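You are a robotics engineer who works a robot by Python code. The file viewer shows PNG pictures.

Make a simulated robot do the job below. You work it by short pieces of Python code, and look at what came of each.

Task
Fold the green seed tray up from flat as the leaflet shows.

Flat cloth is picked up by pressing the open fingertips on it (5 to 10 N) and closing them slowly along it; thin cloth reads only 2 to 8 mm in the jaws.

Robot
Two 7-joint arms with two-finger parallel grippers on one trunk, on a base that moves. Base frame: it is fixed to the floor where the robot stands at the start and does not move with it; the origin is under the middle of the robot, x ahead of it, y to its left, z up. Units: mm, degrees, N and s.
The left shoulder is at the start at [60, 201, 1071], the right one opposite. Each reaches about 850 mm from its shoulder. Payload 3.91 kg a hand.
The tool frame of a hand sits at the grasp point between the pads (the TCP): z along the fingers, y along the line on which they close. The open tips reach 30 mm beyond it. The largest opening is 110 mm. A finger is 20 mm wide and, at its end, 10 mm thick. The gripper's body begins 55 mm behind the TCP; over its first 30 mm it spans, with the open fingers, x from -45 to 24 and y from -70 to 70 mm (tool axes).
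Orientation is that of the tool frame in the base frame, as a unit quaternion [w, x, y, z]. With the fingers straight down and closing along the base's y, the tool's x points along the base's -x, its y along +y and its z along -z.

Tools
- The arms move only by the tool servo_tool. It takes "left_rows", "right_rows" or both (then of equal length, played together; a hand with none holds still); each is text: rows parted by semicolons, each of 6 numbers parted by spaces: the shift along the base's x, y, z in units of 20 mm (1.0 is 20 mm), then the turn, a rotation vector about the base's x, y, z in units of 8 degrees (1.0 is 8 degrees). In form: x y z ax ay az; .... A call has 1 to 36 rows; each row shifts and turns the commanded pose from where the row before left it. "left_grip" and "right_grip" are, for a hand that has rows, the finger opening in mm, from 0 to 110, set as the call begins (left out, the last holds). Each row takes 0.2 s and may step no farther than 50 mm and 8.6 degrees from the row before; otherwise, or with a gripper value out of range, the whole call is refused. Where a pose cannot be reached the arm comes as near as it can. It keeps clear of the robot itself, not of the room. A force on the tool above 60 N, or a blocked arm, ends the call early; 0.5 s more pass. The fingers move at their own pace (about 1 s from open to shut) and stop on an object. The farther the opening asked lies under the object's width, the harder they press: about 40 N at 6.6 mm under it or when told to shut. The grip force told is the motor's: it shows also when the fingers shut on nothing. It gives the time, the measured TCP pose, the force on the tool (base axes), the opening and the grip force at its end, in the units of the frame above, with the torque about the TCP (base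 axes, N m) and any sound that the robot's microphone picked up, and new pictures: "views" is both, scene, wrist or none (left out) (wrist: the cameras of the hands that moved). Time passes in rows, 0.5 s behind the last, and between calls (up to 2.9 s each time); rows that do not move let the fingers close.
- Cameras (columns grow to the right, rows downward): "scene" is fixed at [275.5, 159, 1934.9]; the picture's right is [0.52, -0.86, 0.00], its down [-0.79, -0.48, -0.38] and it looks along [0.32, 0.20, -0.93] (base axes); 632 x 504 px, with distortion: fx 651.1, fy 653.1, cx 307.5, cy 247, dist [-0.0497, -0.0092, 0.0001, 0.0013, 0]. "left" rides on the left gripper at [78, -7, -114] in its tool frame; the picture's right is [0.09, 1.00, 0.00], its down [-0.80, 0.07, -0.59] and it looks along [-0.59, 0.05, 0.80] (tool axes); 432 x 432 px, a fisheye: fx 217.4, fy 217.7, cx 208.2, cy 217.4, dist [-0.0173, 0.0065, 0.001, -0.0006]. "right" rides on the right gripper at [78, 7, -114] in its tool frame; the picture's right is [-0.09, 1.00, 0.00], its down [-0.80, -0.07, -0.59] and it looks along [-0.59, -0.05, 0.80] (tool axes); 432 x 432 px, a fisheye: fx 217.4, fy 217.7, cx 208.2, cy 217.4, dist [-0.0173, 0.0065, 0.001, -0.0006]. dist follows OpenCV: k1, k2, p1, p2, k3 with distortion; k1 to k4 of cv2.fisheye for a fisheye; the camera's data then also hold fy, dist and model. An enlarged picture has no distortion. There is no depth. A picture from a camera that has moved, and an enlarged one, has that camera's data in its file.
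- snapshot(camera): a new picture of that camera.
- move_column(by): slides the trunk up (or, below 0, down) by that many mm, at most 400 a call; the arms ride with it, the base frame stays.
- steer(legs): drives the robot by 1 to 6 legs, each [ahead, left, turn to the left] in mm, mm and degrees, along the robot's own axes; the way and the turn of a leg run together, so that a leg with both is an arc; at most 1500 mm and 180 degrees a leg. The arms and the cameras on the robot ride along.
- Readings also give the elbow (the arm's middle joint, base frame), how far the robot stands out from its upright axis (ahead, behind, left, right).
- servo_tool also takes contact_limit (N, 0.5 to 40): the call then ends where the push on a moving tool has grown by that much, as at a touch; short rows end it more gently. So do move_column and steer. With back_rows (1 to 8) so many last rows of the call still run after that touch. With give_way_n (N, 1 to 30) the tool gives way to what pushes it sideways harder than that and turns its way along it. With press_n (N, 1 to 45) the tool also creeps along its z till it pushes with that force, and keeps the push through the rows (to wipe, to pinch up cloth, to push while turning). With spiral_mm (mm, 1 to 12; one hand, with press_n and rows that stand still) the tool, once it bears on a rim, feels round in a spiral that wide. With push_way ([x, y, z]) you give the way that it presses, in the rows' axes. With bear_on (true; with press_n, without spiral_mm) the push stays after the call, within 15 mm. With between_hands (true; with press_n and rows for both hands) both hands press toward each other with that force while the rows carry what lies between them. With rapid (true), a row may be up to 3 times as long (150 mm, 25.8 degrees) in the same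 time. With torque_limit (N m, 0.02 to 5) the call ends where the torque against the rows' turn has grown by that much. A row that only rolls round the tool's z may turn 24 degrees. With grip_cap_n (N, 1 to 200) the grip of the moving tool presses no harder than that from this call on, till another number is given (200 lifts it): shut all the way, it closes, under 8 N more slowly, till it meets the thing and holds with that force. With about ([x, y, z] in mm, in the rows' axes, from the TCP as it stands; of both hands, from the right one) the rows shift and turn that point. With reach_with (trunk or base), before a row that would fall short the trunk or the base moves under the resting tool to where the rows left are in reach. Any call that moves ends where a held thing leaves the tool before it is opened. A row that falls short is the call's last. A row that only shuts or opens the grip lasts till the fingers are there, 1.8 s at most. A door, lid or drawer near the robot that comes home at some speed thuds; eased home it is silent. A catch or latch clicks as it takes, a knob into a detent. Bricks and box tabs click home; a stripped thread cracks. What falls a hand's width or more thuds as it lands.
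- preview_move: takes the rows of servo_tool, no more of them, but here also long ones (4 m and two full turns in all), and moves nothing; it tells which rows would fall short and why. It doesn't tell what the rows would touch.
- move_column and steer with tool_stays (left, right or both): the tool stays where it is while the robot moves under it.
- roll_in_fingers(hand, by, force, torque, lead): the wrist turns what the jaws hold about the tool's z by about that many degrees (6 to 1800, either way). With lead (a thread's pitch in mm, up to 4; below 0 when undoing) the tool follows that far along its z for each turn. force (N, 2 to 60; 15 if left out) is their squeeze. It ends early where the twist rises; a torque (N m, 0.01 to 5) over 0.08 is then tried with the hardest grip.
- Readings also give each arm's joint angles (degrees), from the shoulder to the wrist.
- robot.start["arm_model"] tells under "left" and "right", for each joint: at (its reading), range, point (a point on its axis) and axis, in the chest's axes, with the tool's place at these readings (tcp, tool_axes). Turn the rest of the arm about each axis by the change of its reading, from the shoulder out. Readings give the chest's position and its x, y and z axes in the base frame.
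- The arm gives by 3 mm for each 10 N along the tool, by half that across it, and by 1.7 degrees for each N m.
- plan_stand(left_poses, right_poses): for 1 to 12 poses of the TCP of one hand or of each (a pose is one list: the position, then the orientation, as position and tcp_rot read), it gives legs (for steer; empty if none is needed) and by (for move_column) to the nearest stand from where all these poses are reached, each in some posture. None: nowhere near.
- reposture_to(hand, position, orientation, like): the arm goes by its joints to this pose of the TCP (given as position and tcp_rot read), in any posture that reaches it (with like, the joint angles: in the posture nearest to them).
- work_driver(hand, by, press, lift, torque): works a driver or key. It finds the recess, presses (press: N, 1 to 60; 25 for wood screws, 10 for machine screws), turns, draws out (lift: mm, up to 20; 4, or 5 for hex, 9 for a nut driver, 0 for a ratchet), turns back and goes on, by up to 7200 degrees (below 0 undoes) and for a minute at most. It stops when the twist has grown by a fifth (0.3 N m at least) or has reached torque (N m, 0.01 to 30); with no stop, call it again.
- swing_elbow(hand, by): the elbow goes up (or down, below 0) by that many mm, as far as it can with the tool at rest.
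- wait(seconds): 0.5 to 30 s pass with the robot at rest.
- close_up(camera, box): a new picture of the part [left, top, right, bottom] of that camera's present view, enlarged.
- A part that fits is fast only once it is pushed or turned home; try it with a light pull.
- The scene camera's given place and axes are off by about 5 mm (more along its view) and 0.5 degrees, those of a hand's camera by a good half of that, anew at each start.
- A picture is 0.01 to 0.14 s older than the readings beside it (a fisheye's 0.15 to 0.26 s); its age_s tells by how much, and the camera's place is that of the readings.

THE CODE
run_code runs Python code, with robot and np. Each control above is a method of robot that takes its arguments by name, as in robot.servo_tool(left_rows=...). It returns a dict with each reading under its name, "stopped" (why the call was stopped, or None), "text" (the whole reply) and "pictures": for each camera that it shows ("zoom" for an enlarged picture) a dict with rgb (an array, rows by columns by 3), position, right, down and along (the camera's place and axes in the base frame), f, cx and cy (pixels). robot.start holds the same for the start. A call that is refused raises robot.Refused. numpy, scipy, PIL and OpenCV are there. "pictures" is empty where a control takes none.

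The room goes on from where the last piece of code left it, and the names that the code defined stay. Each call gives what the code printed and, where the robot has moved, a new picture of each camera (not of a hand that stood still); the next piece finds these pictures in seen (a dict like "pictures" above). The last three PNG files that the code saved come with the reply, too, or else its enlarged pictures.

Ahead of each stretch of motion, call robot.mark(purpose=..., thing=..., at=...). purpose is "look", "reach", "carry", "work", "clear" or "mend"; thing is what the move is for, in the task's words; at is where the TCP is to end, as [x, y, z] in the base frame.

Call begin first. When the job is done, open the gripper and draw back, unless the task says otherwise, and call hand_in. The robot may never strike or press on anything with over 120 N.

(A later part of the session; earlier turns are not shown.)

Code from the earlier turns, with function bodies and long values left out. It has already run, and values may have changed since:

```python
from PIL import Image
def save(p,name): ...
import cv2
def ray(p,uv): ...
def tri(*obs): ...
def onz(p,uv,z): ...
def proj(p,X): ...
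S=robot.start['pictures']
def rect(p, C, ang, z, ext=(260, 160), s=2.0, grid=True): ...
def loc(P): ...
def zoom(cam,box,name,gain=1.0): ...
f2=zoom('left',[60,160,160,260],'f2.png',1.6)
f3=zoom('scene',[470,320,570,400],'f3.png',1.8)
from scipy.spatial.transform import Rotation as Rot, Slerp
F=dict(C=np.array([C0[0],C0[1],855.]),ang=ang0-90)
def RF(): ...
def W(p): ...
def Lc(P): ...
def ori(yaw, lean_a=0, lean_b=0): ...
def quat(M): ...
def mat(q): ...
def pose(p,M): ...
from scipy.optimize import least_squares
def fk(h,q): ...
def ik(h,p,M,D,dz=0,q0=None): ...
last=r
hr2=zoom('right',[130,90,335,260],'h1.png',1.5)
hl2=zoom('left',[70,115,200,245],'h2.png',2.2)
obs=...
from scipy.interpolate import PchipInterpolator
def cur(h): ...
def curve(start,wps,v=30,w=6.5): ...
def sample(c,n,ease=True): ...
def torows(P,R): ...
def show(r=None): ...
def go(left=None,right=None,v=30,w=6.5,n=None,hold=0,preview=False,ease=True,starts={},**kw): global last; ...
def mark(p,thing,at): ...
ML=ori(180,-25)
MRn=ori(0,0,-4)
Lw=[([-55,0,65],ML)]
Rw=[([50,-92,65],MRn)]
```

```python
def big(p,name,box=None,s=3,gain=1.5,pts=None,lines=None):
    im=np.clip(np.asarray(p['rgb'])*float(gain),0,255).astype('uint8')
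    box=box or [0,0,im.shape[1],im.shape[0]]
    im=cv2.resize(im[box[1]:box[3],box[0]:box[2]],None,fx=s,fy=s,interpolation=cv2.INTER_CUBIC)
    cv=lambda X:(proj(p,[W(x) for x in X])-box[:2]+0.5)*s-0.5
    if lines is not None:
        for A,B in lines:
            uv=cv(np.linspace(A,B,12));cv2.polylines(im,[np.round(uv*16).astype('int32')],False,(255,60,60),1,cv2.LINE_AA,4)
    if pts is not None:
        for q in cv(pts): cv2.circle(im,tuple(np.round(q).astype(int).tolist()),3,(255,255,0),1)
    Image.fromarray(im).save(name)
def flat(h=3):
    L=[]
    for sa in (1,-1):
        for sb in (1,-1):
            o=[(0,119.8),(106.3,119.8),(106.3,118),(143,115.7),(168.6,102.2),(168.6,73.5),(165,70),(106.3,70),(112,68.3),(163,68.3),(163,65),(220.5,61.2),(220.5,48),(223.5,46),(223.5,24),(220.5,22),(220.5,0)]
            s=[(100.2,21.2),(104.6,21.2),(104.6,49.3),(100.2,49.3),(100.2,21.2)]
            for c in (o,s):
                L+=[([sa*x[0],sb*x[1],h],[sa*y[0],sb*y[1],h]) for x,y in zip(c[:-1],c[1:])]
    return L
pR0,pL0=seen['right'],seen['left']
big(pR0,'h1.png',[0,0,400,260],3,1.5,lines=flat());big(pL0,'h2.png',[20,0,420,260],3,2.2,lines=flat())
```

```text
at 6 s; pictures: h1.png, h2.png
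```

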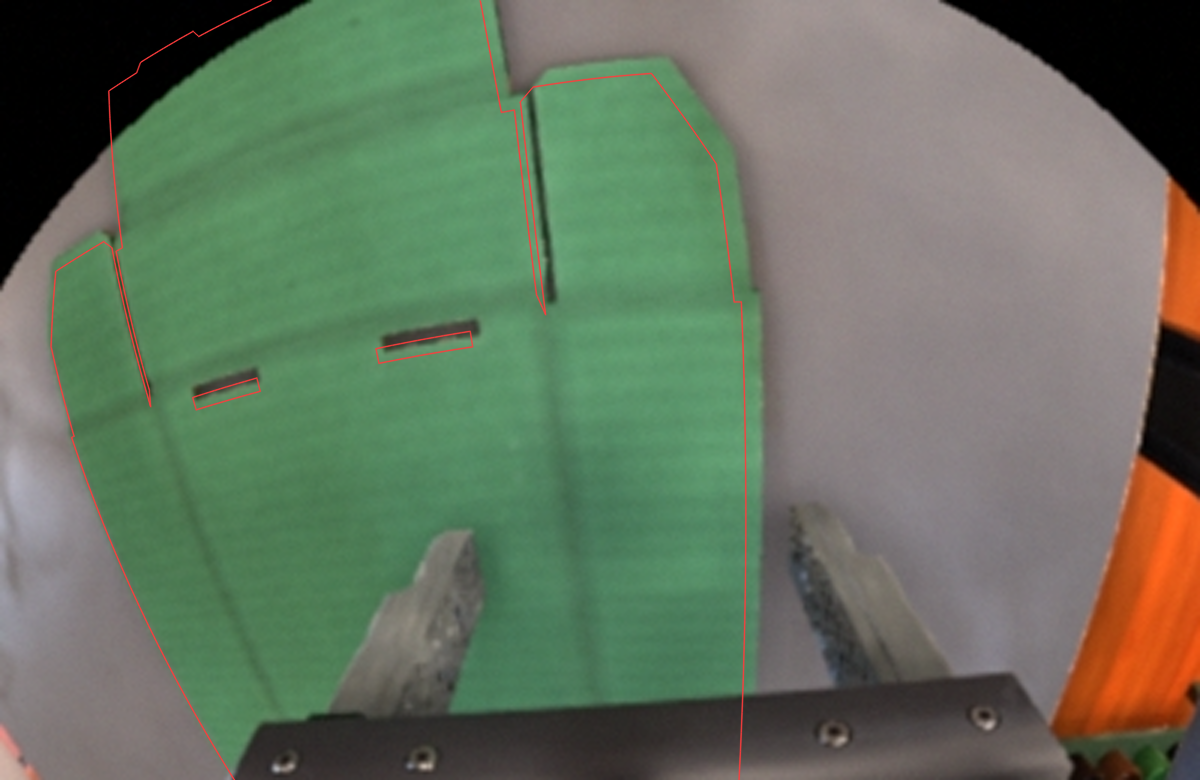

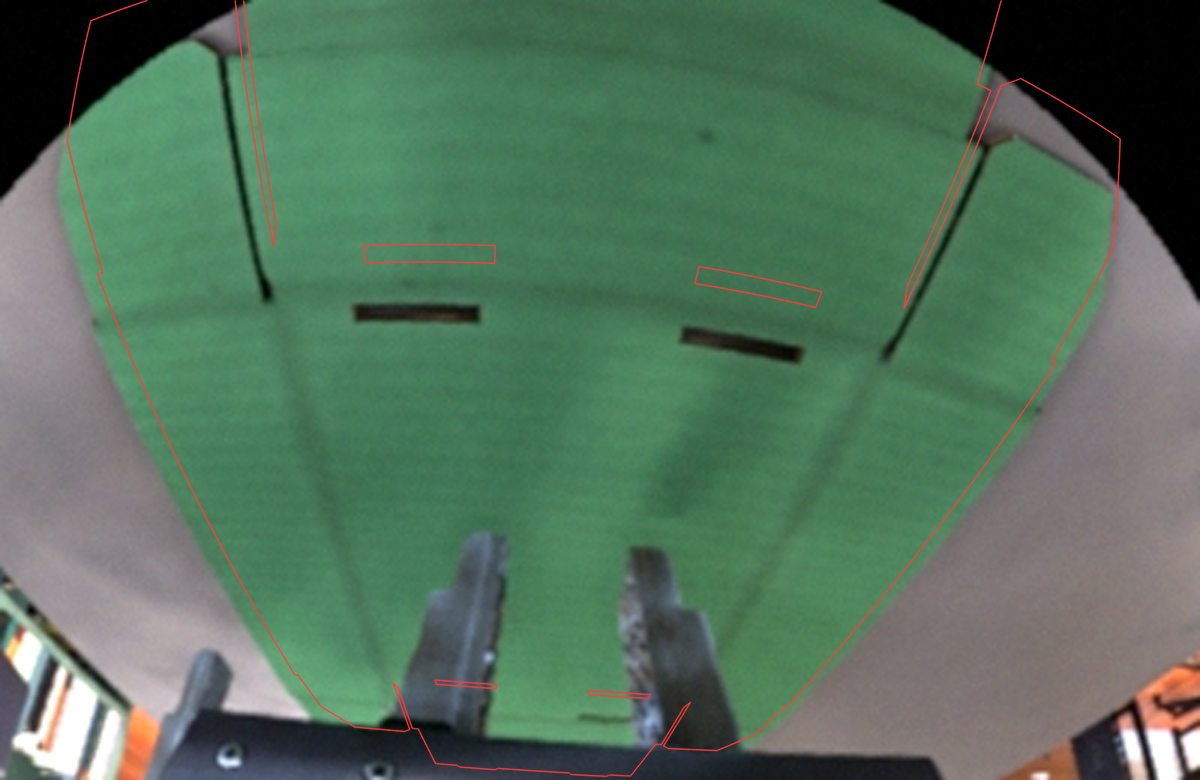

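```python
def ub(uv,box,s): return ((uv[0]+.5)/s-.5+box[0],(uv[1]+.5)/s-.5+box[1])
feat={'slot LN':(-102.4,-35.25),'slot LF':(-102.4,35.25),'slot RN':(102.4,-35.25),'slot RF':(102.4,35.25),'tab LN':(-222.4,-35.25),'tab LF':(-222.4,35.25),'tab RN':(222.4,-35.25),'tab RF':(222.4,35.25),'wall LN':(-106.3,-119.8),'wall RN':(106.3,-119.8),'wall LF':(-106.3,119.8)}
O=[]
for k,o in obs.items():
    for p,uv in o: O.append(('right' if p is hr2 else 'left' if p is hl2 else 'scene',p,uv,feat[k]))
for uv,f in [((431,335.5),feat['slot RN']),((226,385),feat['slot RF']),((552,301),(106.3,-68.7)),((150,394),(106.3,68.7)),((759,292),feat['wall RN']),((668,58),(168.6,-102.2))]: O.append(('right',pR0,ub(uv,[0,0],3),f))
for uv,f in [((417,313),feat['slot LN']),((742,345),feat['slot LF']),((268,301),(-106.3,-68.7)),((885,360),(-106.3,68.7)),((95,321),feat['wall LN']),((1040,410),feat['wall LF']),((580,717),(102.4,21.2))]: O.append(('left',pL0,ub(uv,[20,0],3),f))
st=robot.start
TI=[('right',pR0,last,ub((471,531),[0,0],3),-79.7/2,1),('right',pR0,last,ub((792,506),[0,0],3),79.7/2,1),('left',pL0,last,ub((505,536),[20,0],3),-15,2),('left',pL0,last,ub((630,548),[20,0],3),15,2),
('left',f2,st,(351,107),-55,0),('left',S['left'],st,(278.5,188),55,0),('right',S['right'],st,(140,179.5),-55,0),('right',S['right'],st,(283,167.5),55,0)]
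def adj(p,x):
    B=np.stack([p['right'],p['down'],p['along']],1);q=dict(p);q['position']=p['position']+B@x[:3]
    B=B@Rot.from_rotvec(np.radians(x[3:6])).as_matrix();q['right'],q['down'],q['along']=B.T;return q
def res(x):
    cam={'left':x[0:6],'right':x[6:12],'scene':x[12:18]};out=[]
    Rz=Rot.from_euler('z',x[21],degrees=True).as_matrix()
    for c,p,uv,f in O:
        X=W(Rz@np.array([f[0],f[1],0])*(1+x[22]/100)+x[18:21]+[0,0,3]);out+=list((proj(adj(p,cam[c]),X)[0]-uv)/p['f']*(650 if c=='scene' else 217)/0.5)
    for c,p,rr,uv,y,k in TI:
        X=np.array(rr[c+'_position'])+mat(rr[c+'_tcp_rot'])@[10+x[26],y,30+x[23+k]];out+=list((proj(adj(p,cam[c]),X)[0]-uv)/p['f']*217/0.8)
    out+=list(x[:18]/np.r_[[3]*3,[.3]*3,[3]*3,[.3]*3,[7,7,10],[.5]*3])+[x[23]/1.,x[26]/2]
    return np.array(out)
s=least_squares(res,np.zeros(27));np.set_printoptions(precision=2);print(s.x[:18].reshape(3,6),s.x[18:],s.fun,np.sqrt(np.diag(np.linalg.inv(s.jac.T@s.jac)))[18:]);np.set_printoptions(precision=1)
rA=last
```

```text
[[ 1.12 -3.02 -5.88 -0.06 -0.11 -0.37]
 [-1.79  2.5  -1.73 -0.24 -0.18 -0.03]
 [ 2.16  0.93  8.37 -0.03  0.14  0.18]] [ 3.19 -2.47  8.27 -0.24 -0.96 -0.21 -0.7   0.13  0.82] [ 0.1  -0.38 -0.51  0.    0.68  0.52  0.19 -0.23 -0.3   0.63 -0.06 -0.13 -0.21  0.26  0.15 -0.23 -0.79  0.41 -0.21  0.35 -0.77 -0.13 -0.19 -0.09
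  0.18  0.31 -0.06  0.2  -0.18  0.09  0.56 -0.21 -0.12  0.19  0.27 -0.12  0.06 -0.19  1.14 -0.35 -0.2   1.17 -0.06  0.23 -0.39  0.04 -0.57 -0.44
 -0.21 -1.09  0.02  1.03  1.2   1.07 -0.41 -0.69 -0.12 -0.6  -0.81 -1.33  0.68 -1.02  0.68 -0.34 -1.27  0.59 -1.32  0.94  0.34  1.4  -0.58 -1.21
  1.24  0.23 -0.27  0.51  2.59  0.6   0.38 -0.21  0.04 -0.65 -0.7  -0.5  -0.76 -0.39  1.13  0.53  0.37 -1.01 -1.96 -0.2  -0.37 -1.23 -0.6   0.83
 -0.58 -0.8  -0.58 -0.1   0.31  0.13  0.84 -0.06  0.29  0.36 -0.21  0.41] [0.4  0.3  1.09 0.14 0.27 0.87 1.38 1.52 0.68]
at 6 s; pictures: none, as the robot has not moved
```

```python
CAM={'left':s.x[0:6].copy(),'right':s.x[6:12].copy(),'scene':s.x[12:18].copy()}
F0=dict(F)
F['C']=W(s.x[18:21]);F['ang']+=s.x[21]
mark('reach','green seed tray (hold its floor)',[-48,0,34.6])
go(left=[([-48,0,40],ML),([-48,0,28],ML)],v=4,ease=False,contact_limit=3)
```

```text
t 8.0 stopped: stopped in row 7 (left hand): the force on the tool changed by as much as was asked; the commanded pose now lies on the row's line, as far along as the tool got {}
  left [-49.1   1.6  37.1] yaw -180.0 lean [-25.1   0.1] F [-0.6 -0.2  2. ] T [0.03, -0.03, 0.0] w 29.5 0.0
  right [ 43.9 -88.6  50.9] yaw 0.3 lean [-0.1 -3.9] F [ 0.   1.1 -0.3] T [0.05, 0.03, -0.02] w 79.7 0.1
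  > left joints allow a turn about the tool's z of: [130.0, -290.0]
  > stopped in row 7 (left hand): the force on the tool changed by as much as was asked; the commanded pose now lies on the row's line, as far along as the tool got
at 8 s; pictures: scene, left
```

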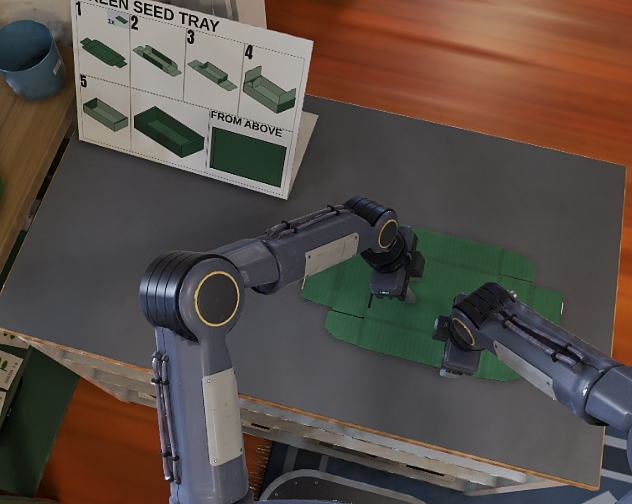

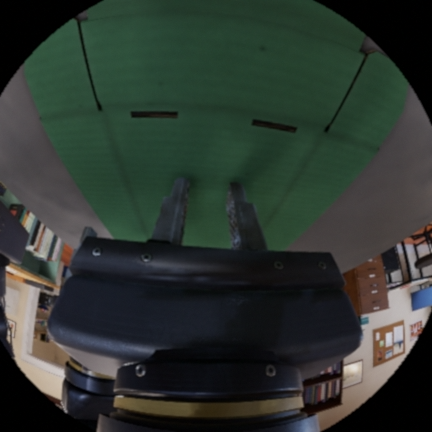

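```python
def servo(**kw):
    global last
    last=robot.servo_tool(**kw);show();return last
Z='0 0 0 0 0 0'
mark('work','green seed tray (hold its floor down)',[-49,1.6,37])
servo(left_rows='; '.join([Z]*3),press_n=15,push_way=[0,0,-1],bear_on=True)
mark('reach','near long wall',[44,-86,35.5])
go(right=[([44,-86,39],MRn),([44,-86,30],MRn)],v=3,ease=False,contact_limit=2.5)
```

```text
t 8.8 stopped: None {}
  left [-49.1   1.5  36.8] yaw 180.0 lean [-25.3   0. ] F [-0.8 -1.6 15.1] T [-0.08, 0.0, 0.0] w 29.5 0.1
  right [ 43.9 -89.1  51.1] yaw 0.4 lean [ 0. -4.] F [-0.4 -0.3 -1.3] T [0.04, -0.0, 0.0] w 79.7 0.0
  > left joints allow a turn about the tool's z of: [130.0, -290.0]
t 10.9 stopped: stopped in row 8 (right hand): the force on the tool changed by as much as was asked; the commanded pose now lies on the row's line, as far along as the tool got {}
  left [-49.1   1.6  36.8] yaw 180.0 lean [-25.2   0.1] F [-0.9 -2.5 14.9] T [-0.08, -0.02, 0.02] w 29.5 0.0
  right [ 44.6 -84.5  35.7] yaw -0.1 lean [ 0.  -3.9] F [0.  0.5 2.3] T [-0.09, -0.03, -0.02] w 79.7 0.0
  > right joints allow a turn about the tool's z of: [290.0, -150.0]
  > stopped in row 8 (right hand): the force on the tool changed by as much as was asked; the commanded pose now lies on the row's line, as far along as the tool got
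at 11 s; pictures: scene, right
```

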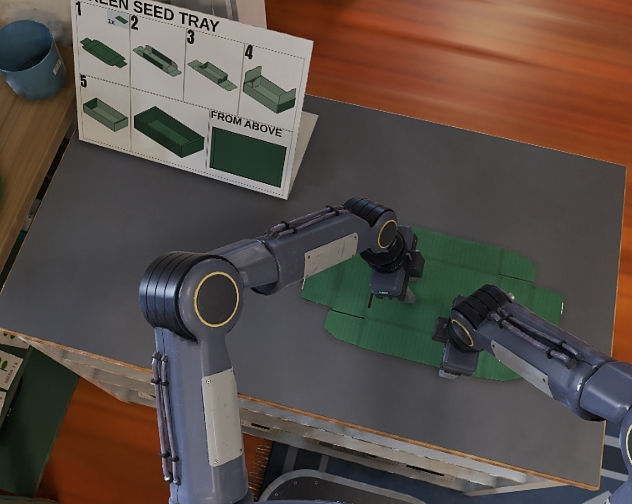

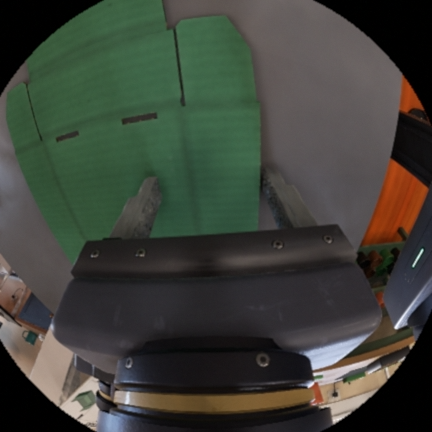

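```python
F['C']=W([0,0,2.5])
p=zoom('right',[225,150,315,240],'h1.png',1.6)
big(adj(seen['right'],CAM['right']),'h2.png',[0,0,400,260],3,1.5,lines=[(np.array(a)*.99,np.array(b)*.99) for a,b in flat(2)])
```

```text
at 11 s; pictures: h1.png, h2.png
```

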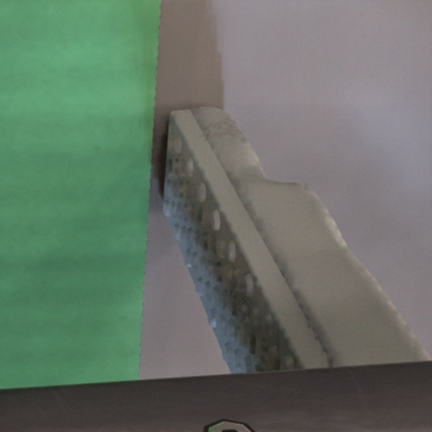

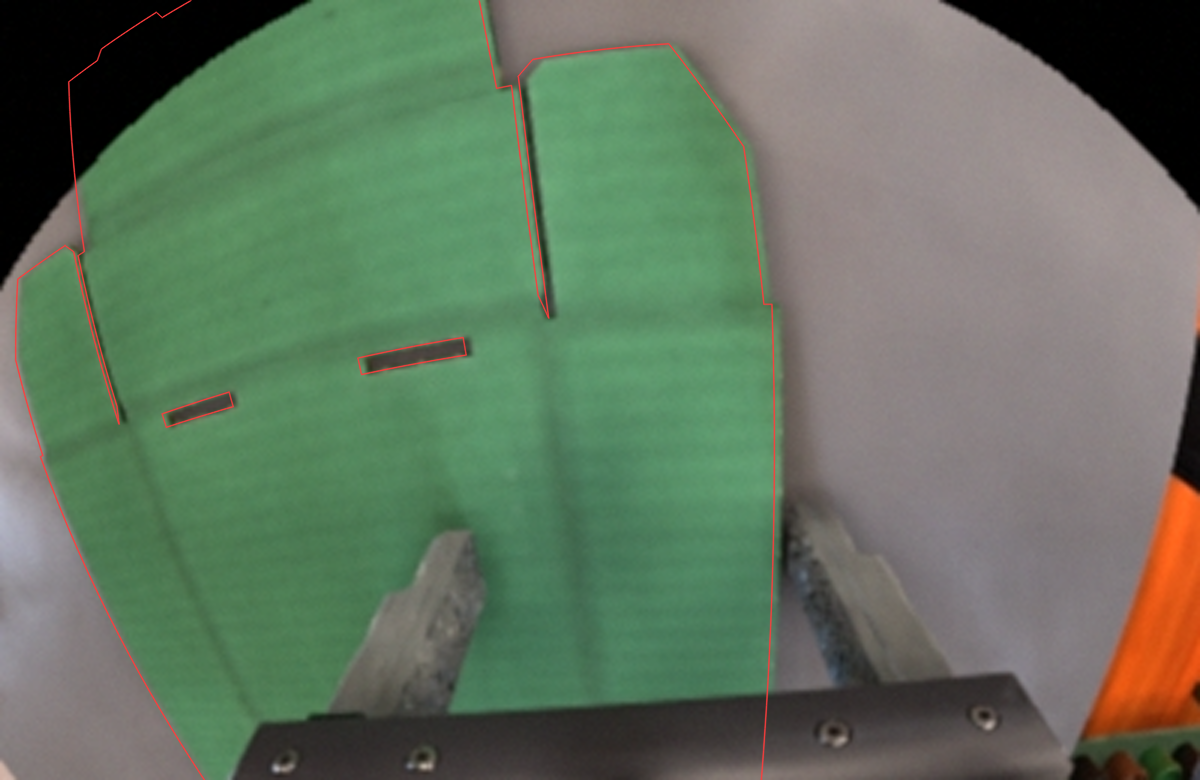

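```python
def rel(steps):
    # steps: [da,db,dz,(ra,rb,rz)] in tray axes, mm and degrees
    out=[]
    for x in steps:
        x=np.r_[np.array(x,float),np.zeros(6-len(x))]
        out.append(' '.join('%.4f'%y for y in np.r_[RF()@x[:3]/20,RF()@x[3:]/8]))
    return '; '.join(out)
mark('work','near long wall (fold up)',[44,-10,65])
servo(right_rows=rel([[0,1,0.4]]+[[0,0.8,0]]*7),contact_limit=4)
```

```text
t 12.2 stopped: stopped in row 4 (right hand): the force on the tool changed by as much as was asked; the commanded pose now lies on the row's line, as far along as the tool got {}
  left [-49.1   1.6  34.3] yaw 180.0 lean [-25.2   0.1] F [-0.8 -2.4 16.1] T [-0.07, -0.07, -0.03] w 29.5 0.0
  right [ 44.6 -83.6  33.7] yaw -0.1 lean [-0.  -3.8] F [-1.4  1.4  1.5] T [-0.04, 0.04, -0.03] w 79.7 0.1
  > right joints allow a turn about the tool's z of: [290.0, -150.0]
  > stopped in row 4 (right hand): the force on the tool changed by as much as was asked; the commanded pose now lies on the row's line, as far along as the tool got
at 12 s; pictures: scene
```

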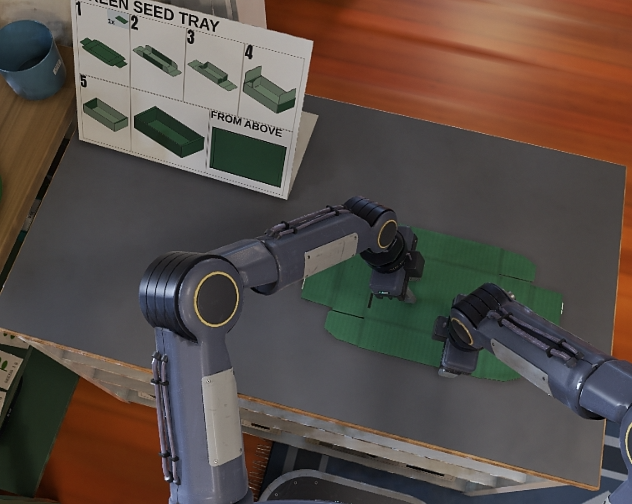

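```python
p=zoom('right',[225,150,315,240],'h1.png',1.6)
print(last['text'])
```

```text
time: 12.2
left_position: [674.8, 197.9, 894.1]
left_tcp_rot: [0.174, 0.587, 0.779, -0.132]
left_ft_force: [-2.5, 0.1, 16.1]
left_still pressing with: 15
left_ft_torque: [-0.09, 0.05, -0.03]
left_gripper_width: 29.5
left_gripper_force: 0.0
left_joint angles: [6.8, 57.1, 23.8, 81.7, -20.3, 46.0, -68.8]
left_elbow: [426.1, 392.3, 1230.9]
right_position: [618.8, 84.3, 893.5]
right_tcp_rot: [-0.026, 0.798, -0.602, 0.02]
right_ft_force: [1.0, 1.7, 1.5]
right_ft_torque: [0.03, 0.05, -0.03]
right_gripper_width: 79.7
right_gripper_force: 0.1
right_joint angles: [-17.2, 47.6, 4.6, 100.6, -35.5, 42.5, -40.8]
right_elbow: [526.4, -107.8, 1312.2]
right joints allow a turn about the tool's z of: [290.0, -150.0]
trunk travel left (down, up): [-515.0, 75.0]
robot x, y, heading: [179.8, 13.0, 16.2]
stands out: [582.0, 292.0, 374.0, 290.0]
chest position: [162.4, 3.8, 1072.5]
chest axes: [[0.9587, 0.284, 0.0185], [-0.284, 0.9588, -0.0004], [-0.0178, -0.0049, 0.9998]]
stopped in row 4 (right hand): the force on the tool changed by as much as was asked; the commanded pose now lies on the row's line, as far along as the tool got
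at 12 s; pictures: h1.png
```

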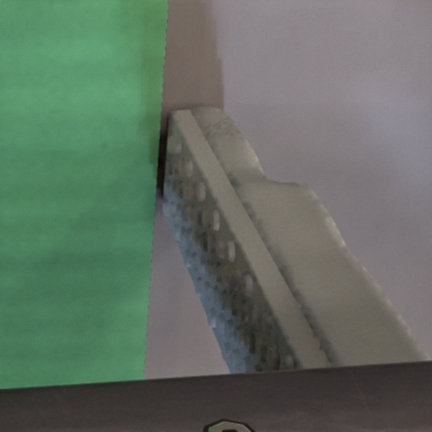

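```python
def way(d): return [float(x) for x in RF()@np.array(d,float)]
ph=np.radians([0,2,5,9,13,18,23,28])
arc=np.stack([0*ph,52.5*(1-np.cos(ph)),52.5*np.sin(ph)],1)
servo(right_rows=rel([[0,1,0]]+[[0,0,0]]*3+list(np.diff(arc,axis=0))),press_n=5,push_way=way([0,1,0]))
p=zoom('right',[205,120,315,240],'h1.png',1.6)
```

```text
t 14.8 stopped: None {}
  left [-49.1   2.1  34.3] yaw -179.9 lean [-25.3  -0.1] F [-1.8 -1.6 14.3] T [-0.04, -0.04, 0.07] w 30.0 0.1
  right [ 44.6 -67.6  56.9] yaw -0.0 lean [ 0. -4.] F [0.6 0.2 0.6] T [0.04, 0.01, 0.03] w 80.1 0.1
  > right joints allow a turn about the tool's z of: [290.0, -150.0]
at 15 s; pictures: scene, right, h1.png
```

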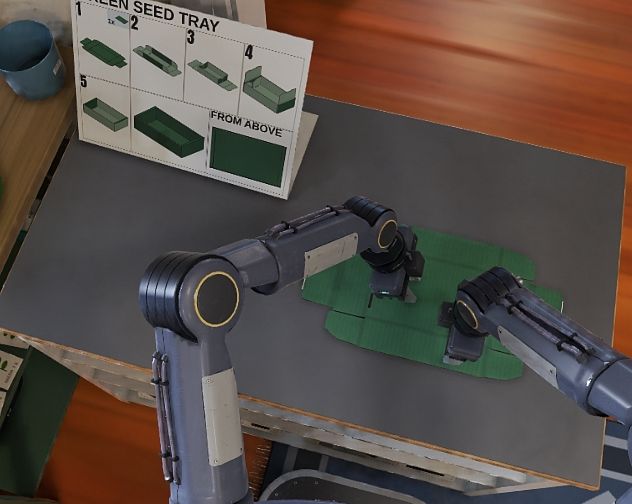

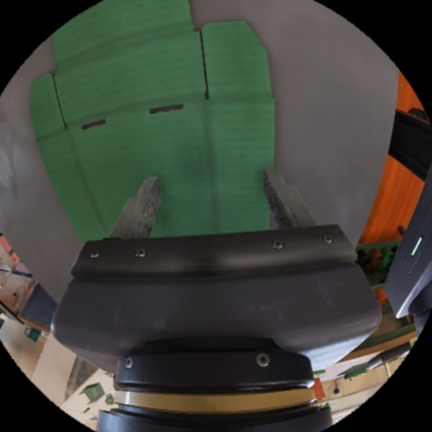

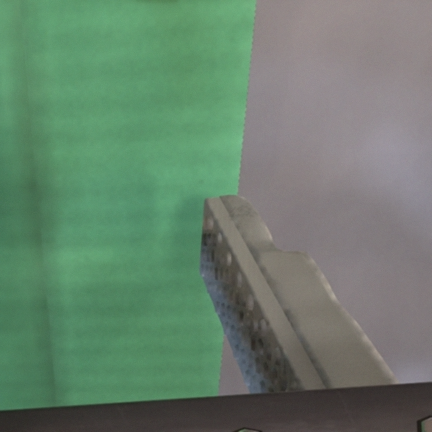

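```python
FL=[(np.array(a)*.99,np.array(b)*.99) for a,b in flat(2)]
big(adj(seen['right'],CAM['right']),'h2.png',[0,0,400,260],3,1.5,lines=FL)
f4=zoom('scene',[470,320,570,400],'f4.png',1.8)
big(adj(robot.snapshot(camera='left')['pictures']['left'],CAM['left']),'h1.png',[0,0,400,280],3,2.2,lines=FL)
```

```text
at 15 s; pictures: h2.png, f4.png, h1.png
```

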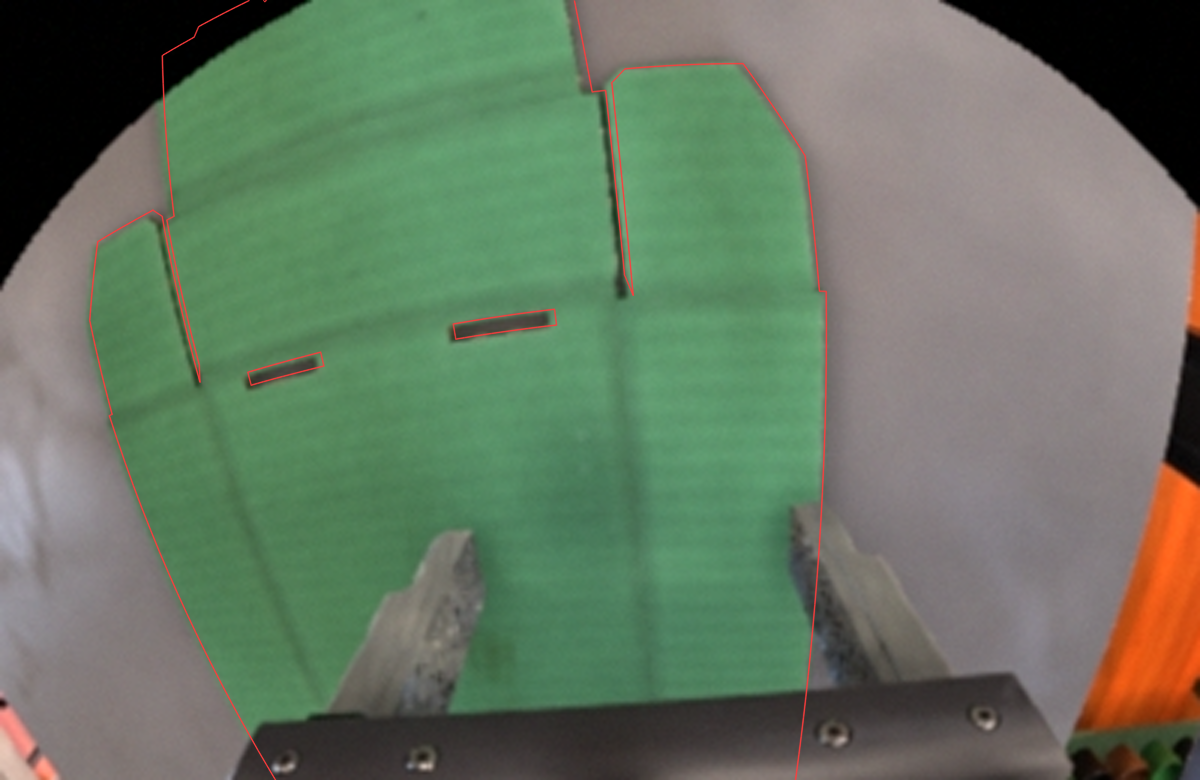

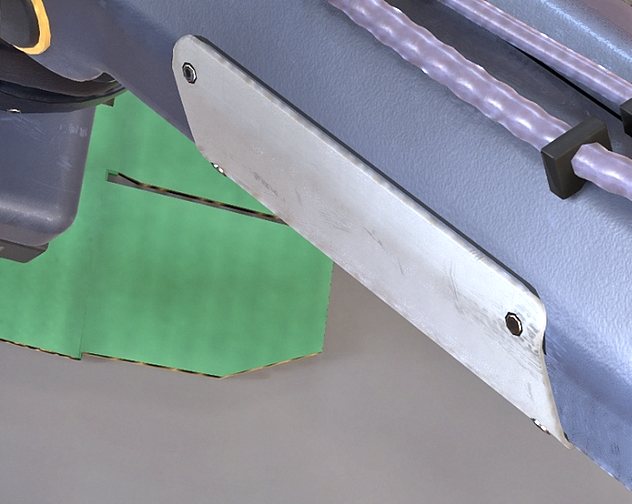

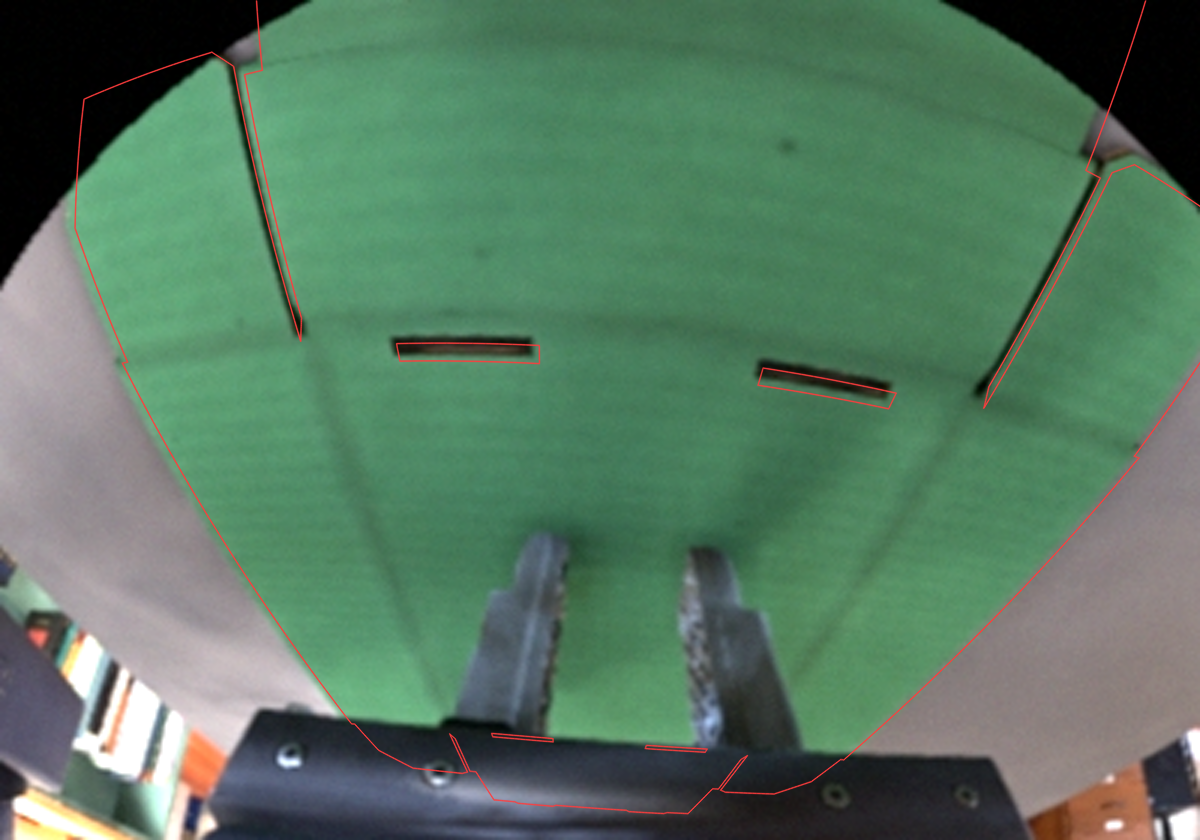

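```python
def tipp(p,M,y=0,x=0): return (np.array(p,float)-M@np.array([x,y,30.]),M)
def tip(h,y=0,x=0):
    p,M=cur(h);return p+M@np.array([x,y,30.])
mark('mend','near long wall',tipp([33,-121,1.4],ori(0,0,-10),40)[0])
servo(left_rows='; '.join([Z]*2),press_n=25,push_way=[0,0,-1],bear_on=True)
M=ori(0,0,-10)
go(right=[tipp([35,-121,14],M,40),tipp([33,-122.5,5],M,40)],v=7,ease=False)
print(tip('right',40))
servo(right_rows=rel([[0,0,-1.5]]*5),contact_limit=2.5)
print(tip('right',40))
p=zoom('right',[225,150,315,240],'h1.png',1.6)
```

```text
t 15.6 stopped: None {}
  left [-49.2   2.2  34.2] yaw -179.9 lean [-25.3  -0.2] F [-3.3 -2.2 25.2] T [-0.17, -0.01, 0.06] w 30.0 0.0
  right [ 44.3 -68.   56.6] yaw -0.0 lean [ 0. -4.] F [-0.7 -0.2  0.1] T [0.04, -0.0, 0.02] w 80.1 0.0
  > left joints allow a turn about the tool's z of: [130.0, -290.0]
t 17.0 stopped: None {}
  left [-49.2   2.2  34.2] yaw -179.9 lean [-25.3  -0.2] F [-2.7 -3.5 24.9] T [-0.14, -0.03, 0.07] w 30.0 0.0
  right [ 33.2 -88.4  42. ] yaw -0.1 lean [ 0.2 -9.9] F [ 0.5  0.6 -0.6] T [0.03, 0.01, 0.0] w 80.1 0.1
  > right joints allow a turn about the tool's z of: [290.0, -160.0]
[  32.9 -122.6    5.6]
t 18.5 stopped: stopped in row 5 (right hand): the force on the tool changed by as much as was asked; the commanded pose now lies on the row's line, as far along as the tool got {}
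  left [-49.2   2.2  34.2] yaw -179.9 lean [-25.5  -0.1] F [-2.1 -3.2 25. ] T [-0.09, -0.03, 0.04] w 30.0 0.0
  right [ 32.4 -89.2  39. ] yaw -0.1 lean [ 0.2 -9.8] F [-0.2  0.3  2.1] T [-0.05, 0.03, -0.01] w 79.9 0.1
  > right joints allow a turn about the tool's z of: [290.0, -160.0]
  > stopped in row 5 (right hand): the force on the tool changed by as much as was asked; the commanded pose now lies on the row's line, as far along as the tool got
[  32.2 -123.5    2.7]
at 19 s; pictures: scene, right, h1.png
```

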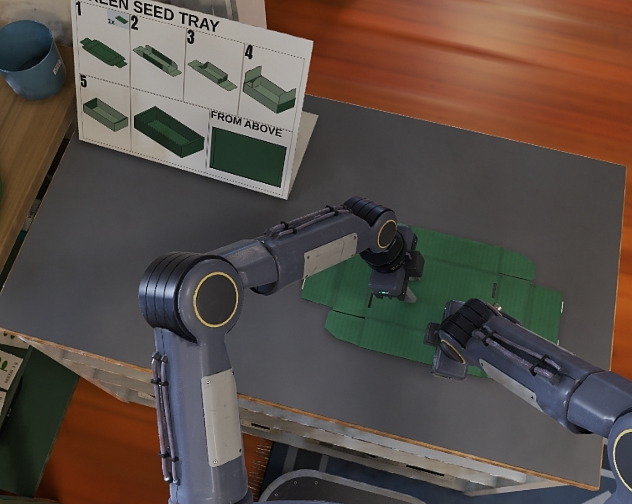

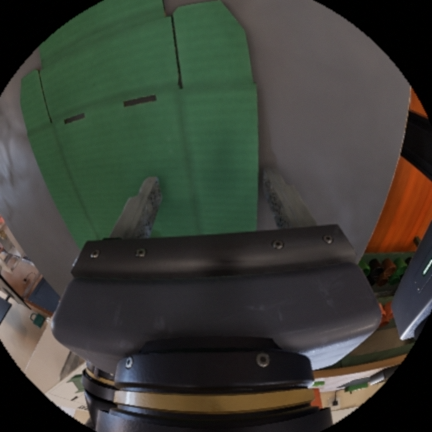

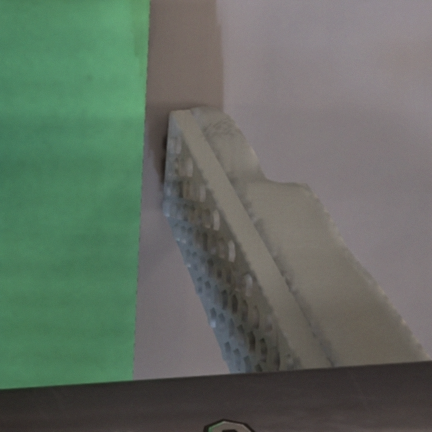

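```python
mark('work','near long wall (fold up)',[32,-25,70])
servo(right_rows=rel([[0,1.5,0.2]]+[[0,1.5,0]]*6),contact_limit=4)
print(tip('right',40))
p=zoom('right',[225,150,315,240],'h1.png',1.6)
servo(right_rows='; '.join([Z]*4),press_n=9,push_way=way([0,1,0]))
print(tip('right',40))
p=zoom('right',[225,150,315,240],'h2.png',1.6)
```

```text
t 19.8 stopped: stopped in row 4 (right hand): the force on the tool changed by as much as was asked; the commanded pose now lies on the row's line, as far along as the tool got {}
  left [-49.2   2.2  34.2] yaw -179.9 lean [-25.5  -0.1] F [-2.9 -2.9 25.2] T [-0.12, -0.04, 0.0] w 30.0 0.0
  right [ 33.1 -87.   38.6] yaw -0.1 lean [ 0.2 -9.9] F [-1.1  0.6  3. ] T [-0.01, 0.0, -0.04] w 79.8 0.0
  > right joints allow a turn about the tool's z of: [290.0, -160.0]
  > stopped in row 4 (right hand): the force on the tool changed by as much as was asked; the commanded pose now lies on the row's line, as far along as the tool got
[  32.9 -121.3    2.2]
t 20.8 stopped: None {}
  left [-49.2   2.2  34.2] yaw -179.9 lean [-25.5  -0.1] F [-1.9 -1.1 24.1] T [-0.13, -0.03, 0.01] w 30.0 0.1
  right [ 33.4 -84.   38.7] yaw -0.3 lean [ 0.1 -8.9] F [-0.8 -9.   2.3] T [-0.4, 0.01, -0.07] w 80.8 3.8
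  > right joints allow a turn about the tool's z of: [290.0, -160.0]
[  33.1 -118.9    2.9]
at 21 s; pictures: scene, right, h1.png, h2.png
```

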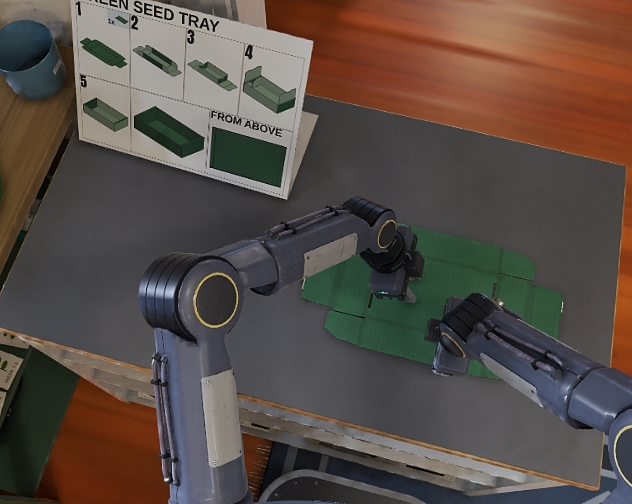

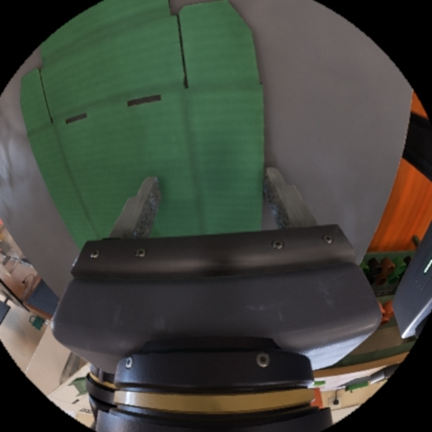

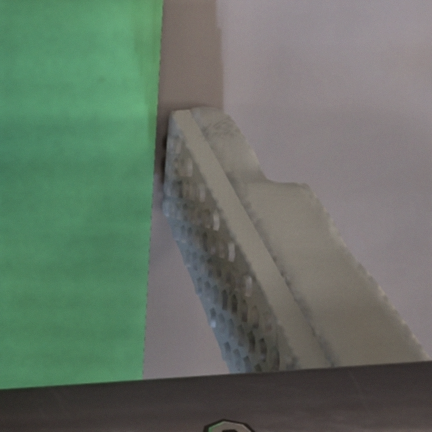

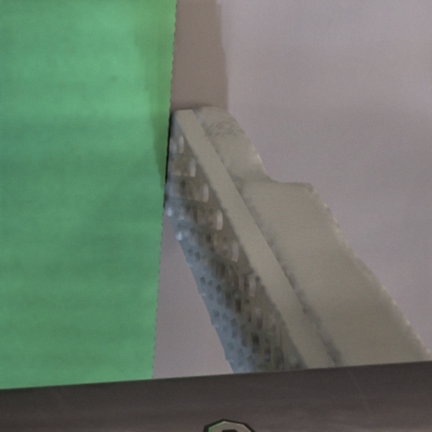

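```python
def seq(poses):
    P=np.array([x[0] for x in poses]);R=Rot.from_matrix(np.array([x[1] for x in poses]));return torows(P,R)
phs=[3,4.5,7,10,14,18,22];lam=[10,12,16,21,26,30,32]
ps=[tipp([33,-66-52.5*np.cos(np.radians(f)),52.5*np.sin(np.radians(f))],ori(0,0,-l),40) for f,l in zip(phs,lam)]
servo(right_rows=seq(ps),press_n=9,push_way=way([0,1,0]))
print(tip('right',40))
p=zoom('right',[225,150,315,240],'h2.png',1.6)
```

```text
t 22.4 stopped: None {}
  left [-49.9   2.9  34. ] yaw -180.0 lean [-25.4  -0.3] F [-2.7 -0.9 25.8] T [-0.17, -0.0, 0.13] w 30.0 0.0
  right [ 33.  -81.8  64. ] yaw -0.1 lean [  0.1 -32.3] F [1.  0.5 0.2] T [-0.01, 0.01, -0.01] w 80.1 0.0
  > right joints allow a turn about the tool's z of: [300.0, -190.0]
[ 32.8 -99.6  17.3]
at 22 s; pictures: scene, right, h2.png
```

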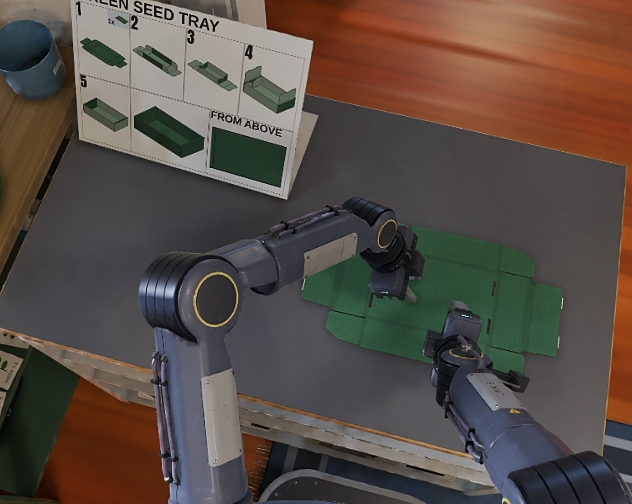

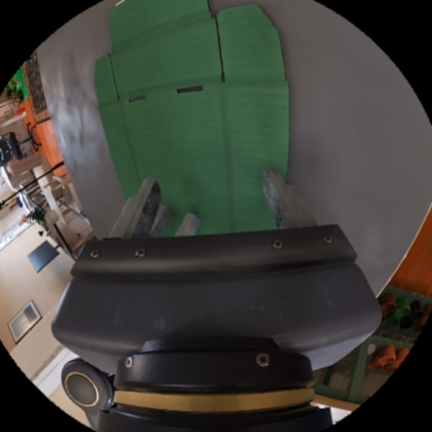

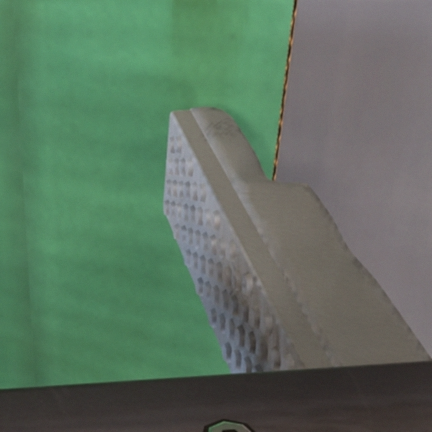

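```python
pe=zoom('right',[255,40,327,112],'h1.png',1.6)
big(adj(seen['right'],CAM['right']),'h2.png',[60,0,340,260],4,1.5,lines=FL)
z3=zoom('scene',[290,190,580,410],'f4.png',1.8)
```

```text
at 22 s; pictures: h1.png, h2.png, f4.png
```

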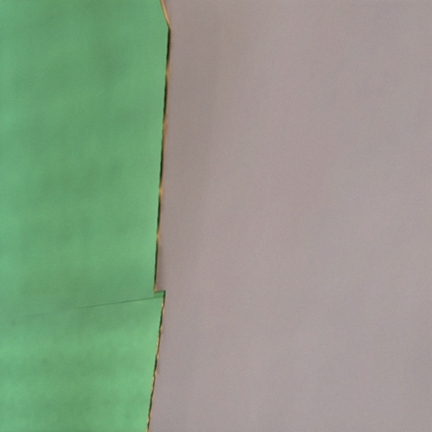

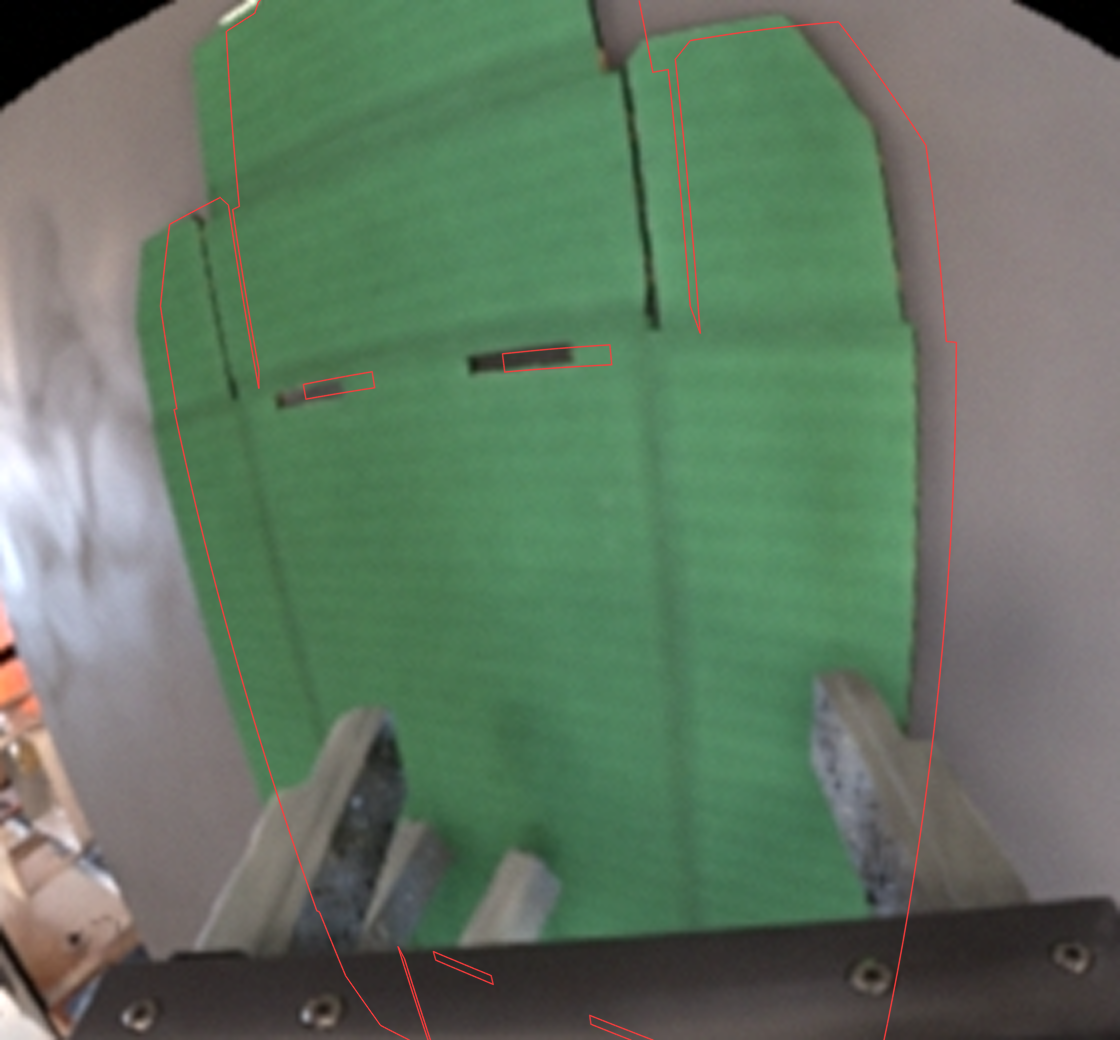

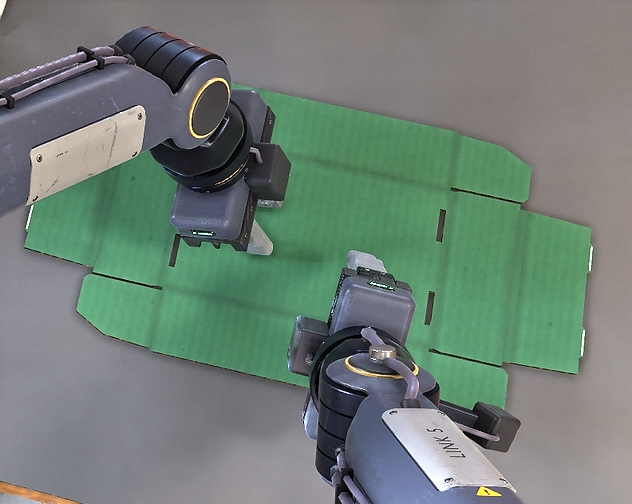

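```python
g1=zoom('scene',[470,310,575,394],'f4.png',1.8)
g2=zoom('scene',[470,240,575,324],'f5.png',1.8)
g3=zoom('scene',[295,275,400,359],'f6.png',1.8)
```

```text
at 22 s; pictures: f4.png, f5.png, f6.png
```

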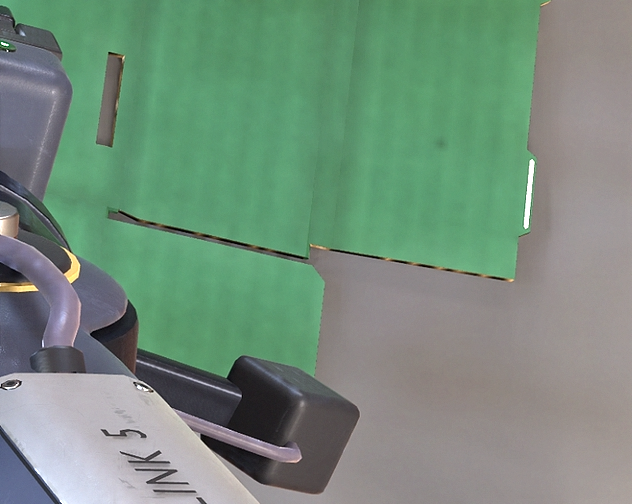

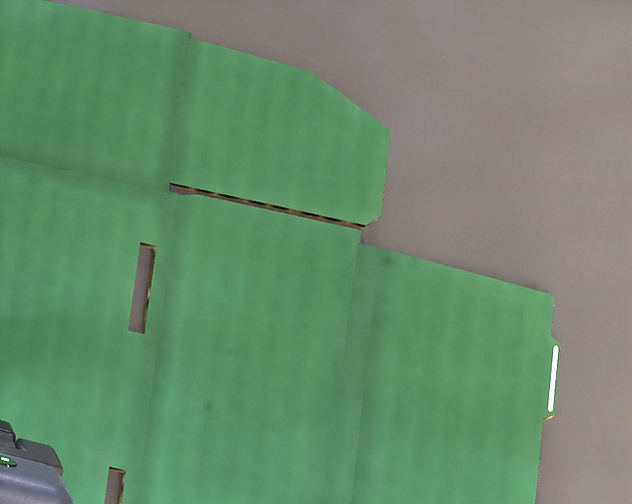

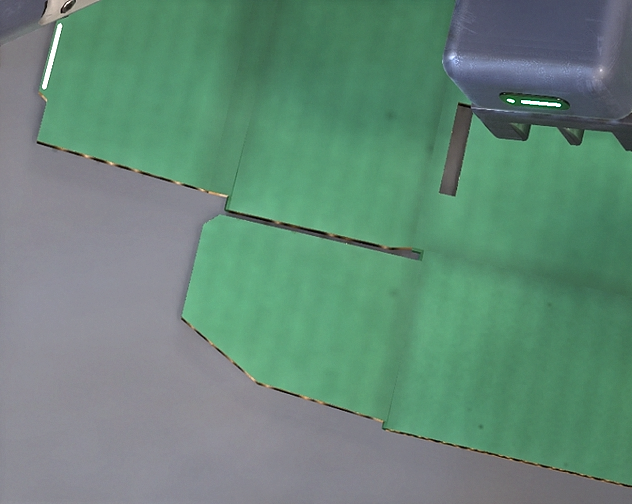

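```python
def sp(p,uv,h=3,cam='scene'): return Lc(onz(adj(p,CAM[cam]),uv,F['C'][2]+h))
np.set_printoptions(precision=2)
def rectsave(p,name,box,s=8,h=3,cam='scene',gain=1.8):
    a=np.arange(box[0],box[1],1/s);b=np.arange(box[3],box[2],-1/s);A,B=np.meshgrid(a,b)
    P=F['C']+np.stack([A,B,0*A+h],-1).reshape(-1,3)@RF().T
    uv=proj(adj(p,CAM[cam]),P).reshape(A.shape+(2,)).astype('float32')
    im=cv2.remap(np.clip(np.asarray(p['rgb'])*float(gain),0,255).astype('uint8'),uv[...,0],uv[...,1],cv2.INTER_CUBIC)
    if name: Image.fromarray(im).save(name)
    return im
for n,p,uv in [('slot RN far end',g1,(117,53)),('slot RN near end',g1,(104,145)),('slot RF far',g2,(149,243)),('slot RF near',g2,(137,332.5)),('slot LN far',g3,(466,103)),('slot LN near',g3,(447.5,195)),
 ('wall RF',g2,(191,32)),('slit RF far',g2,(170,182.5)),('slit RF near',g2,(168.5,191)),('wall LN',g3,(382.5,427)),('slit LN far',g3,(423,250)),('slit LN near',g3,(421,261)),
 ('inner RF',g2,(554,295)),('inner RN',g1,(513,278)),('inner LN',g3,(37,141)),('ear RF top',g2,(316,73)),('ear RF tip',g2,(390,130)),('ear LN top',g3,(256,379)),('ear LN tip',g3,(181,316)),('outer RF',g2,(361,230)),('outer RN',g1,(307,256)),('outer LN',g3,(226,208)),
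 ('old slot RN far',f3,(118,12.5)),('old slot RN near',f3,(104,110)),('old wall RN',f3,(77,363)),('old slit far',f3,(107,176)),('old slit near',f3,(105,187))]:
    print(n,sp(p,uv))
```

```text
slot RN far end [101.17 -16.18   3.  ]
slot RN near end [101.74 -43.97   3.  ]
slot RF far [99.53 53.92  3.  ]
slot RF near [100.29  25.75   3.  ]
slot LN far [-101.58  -20.84    3.  ]
slot LN near [-100.63  -48.93    3.  ]
wall RF [101.64 123.49   3.  ]
slit RF far [102.67  74.23   3.  ]
slit RF near [102.64  71.47   3.  ]
wall LN [-103.24 -118.81    3.  ]
slit LN far [-103.74  -66.45    3.  ]
slit LN near [-103.57  -69.72    3.  ]
inner RF [215.76  68.2    3.  ]
inner RN [218.45 -52.51   3.  ]
inner LN [-217.23  -63.29    3.  ]
ear RF top [139.53 119.89   3.  ]
ear RF tip [163.12 107.37   3.  ]
ear LN top [-140.35 -114.59    3.  ]
ear LN tip [-164.95 -102.47    3.  ]
outer RF [158.91  73.83   3.  ]
outer RN [161.79 -61.07   3.  ]
outer LN [-160.38  -68.74    3.  ]
old slot RN far [100.76 -21.8    3.  ]
old slot RN near [101.28 -49.78   3.  ]
old wall RN [ 104.96 -119.36    3.  ]
old slit far [104.86 -67.56   3.  ]
old slit near [104.81 -70.68   3.  ]
at 22 s; pictures: none, as the robot has not moved
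```

```python
np.set_printoptions(precision=1)
F['C']=W([-0.6,2.5,0]);F['ang']+=1.36
M=ori(0,0,-3.5)
mark('mend','near long wall',tipp([45,-120.5,0.6],M,50)[0])
go(right=[tipp([42,-119,10],ori(0,0,-10),50),tipp([45,-121.5,3.5],M,50)],v=7,w=5,right_grip=100)
print(tip('right',50))
p=zoom('right',[235,150,325,240],'h1.png',1.6)
```

```text
t 24.5 stopped: None {}
  left [-49.3   1.6  34. ] yaw 178.7 lean [-25.5   0.2] F [-2.   0.6 23.8] T [-0.17, 0.0, 0.14] w 30.0 0.1
  right [ 43.7 -74.5  37.7] yaw 0.1 lean [-0.2 -3.3] F [0.1 0.3 0.2] T [0.01, -0.01, 0.02] w 100.3 0.1
  > right joints allow a turn about the tool's z of: [290.0, -150.0]
[  43.9 -122.7    4.9]
at 24 s; pictures: scene, right, h1.png
```

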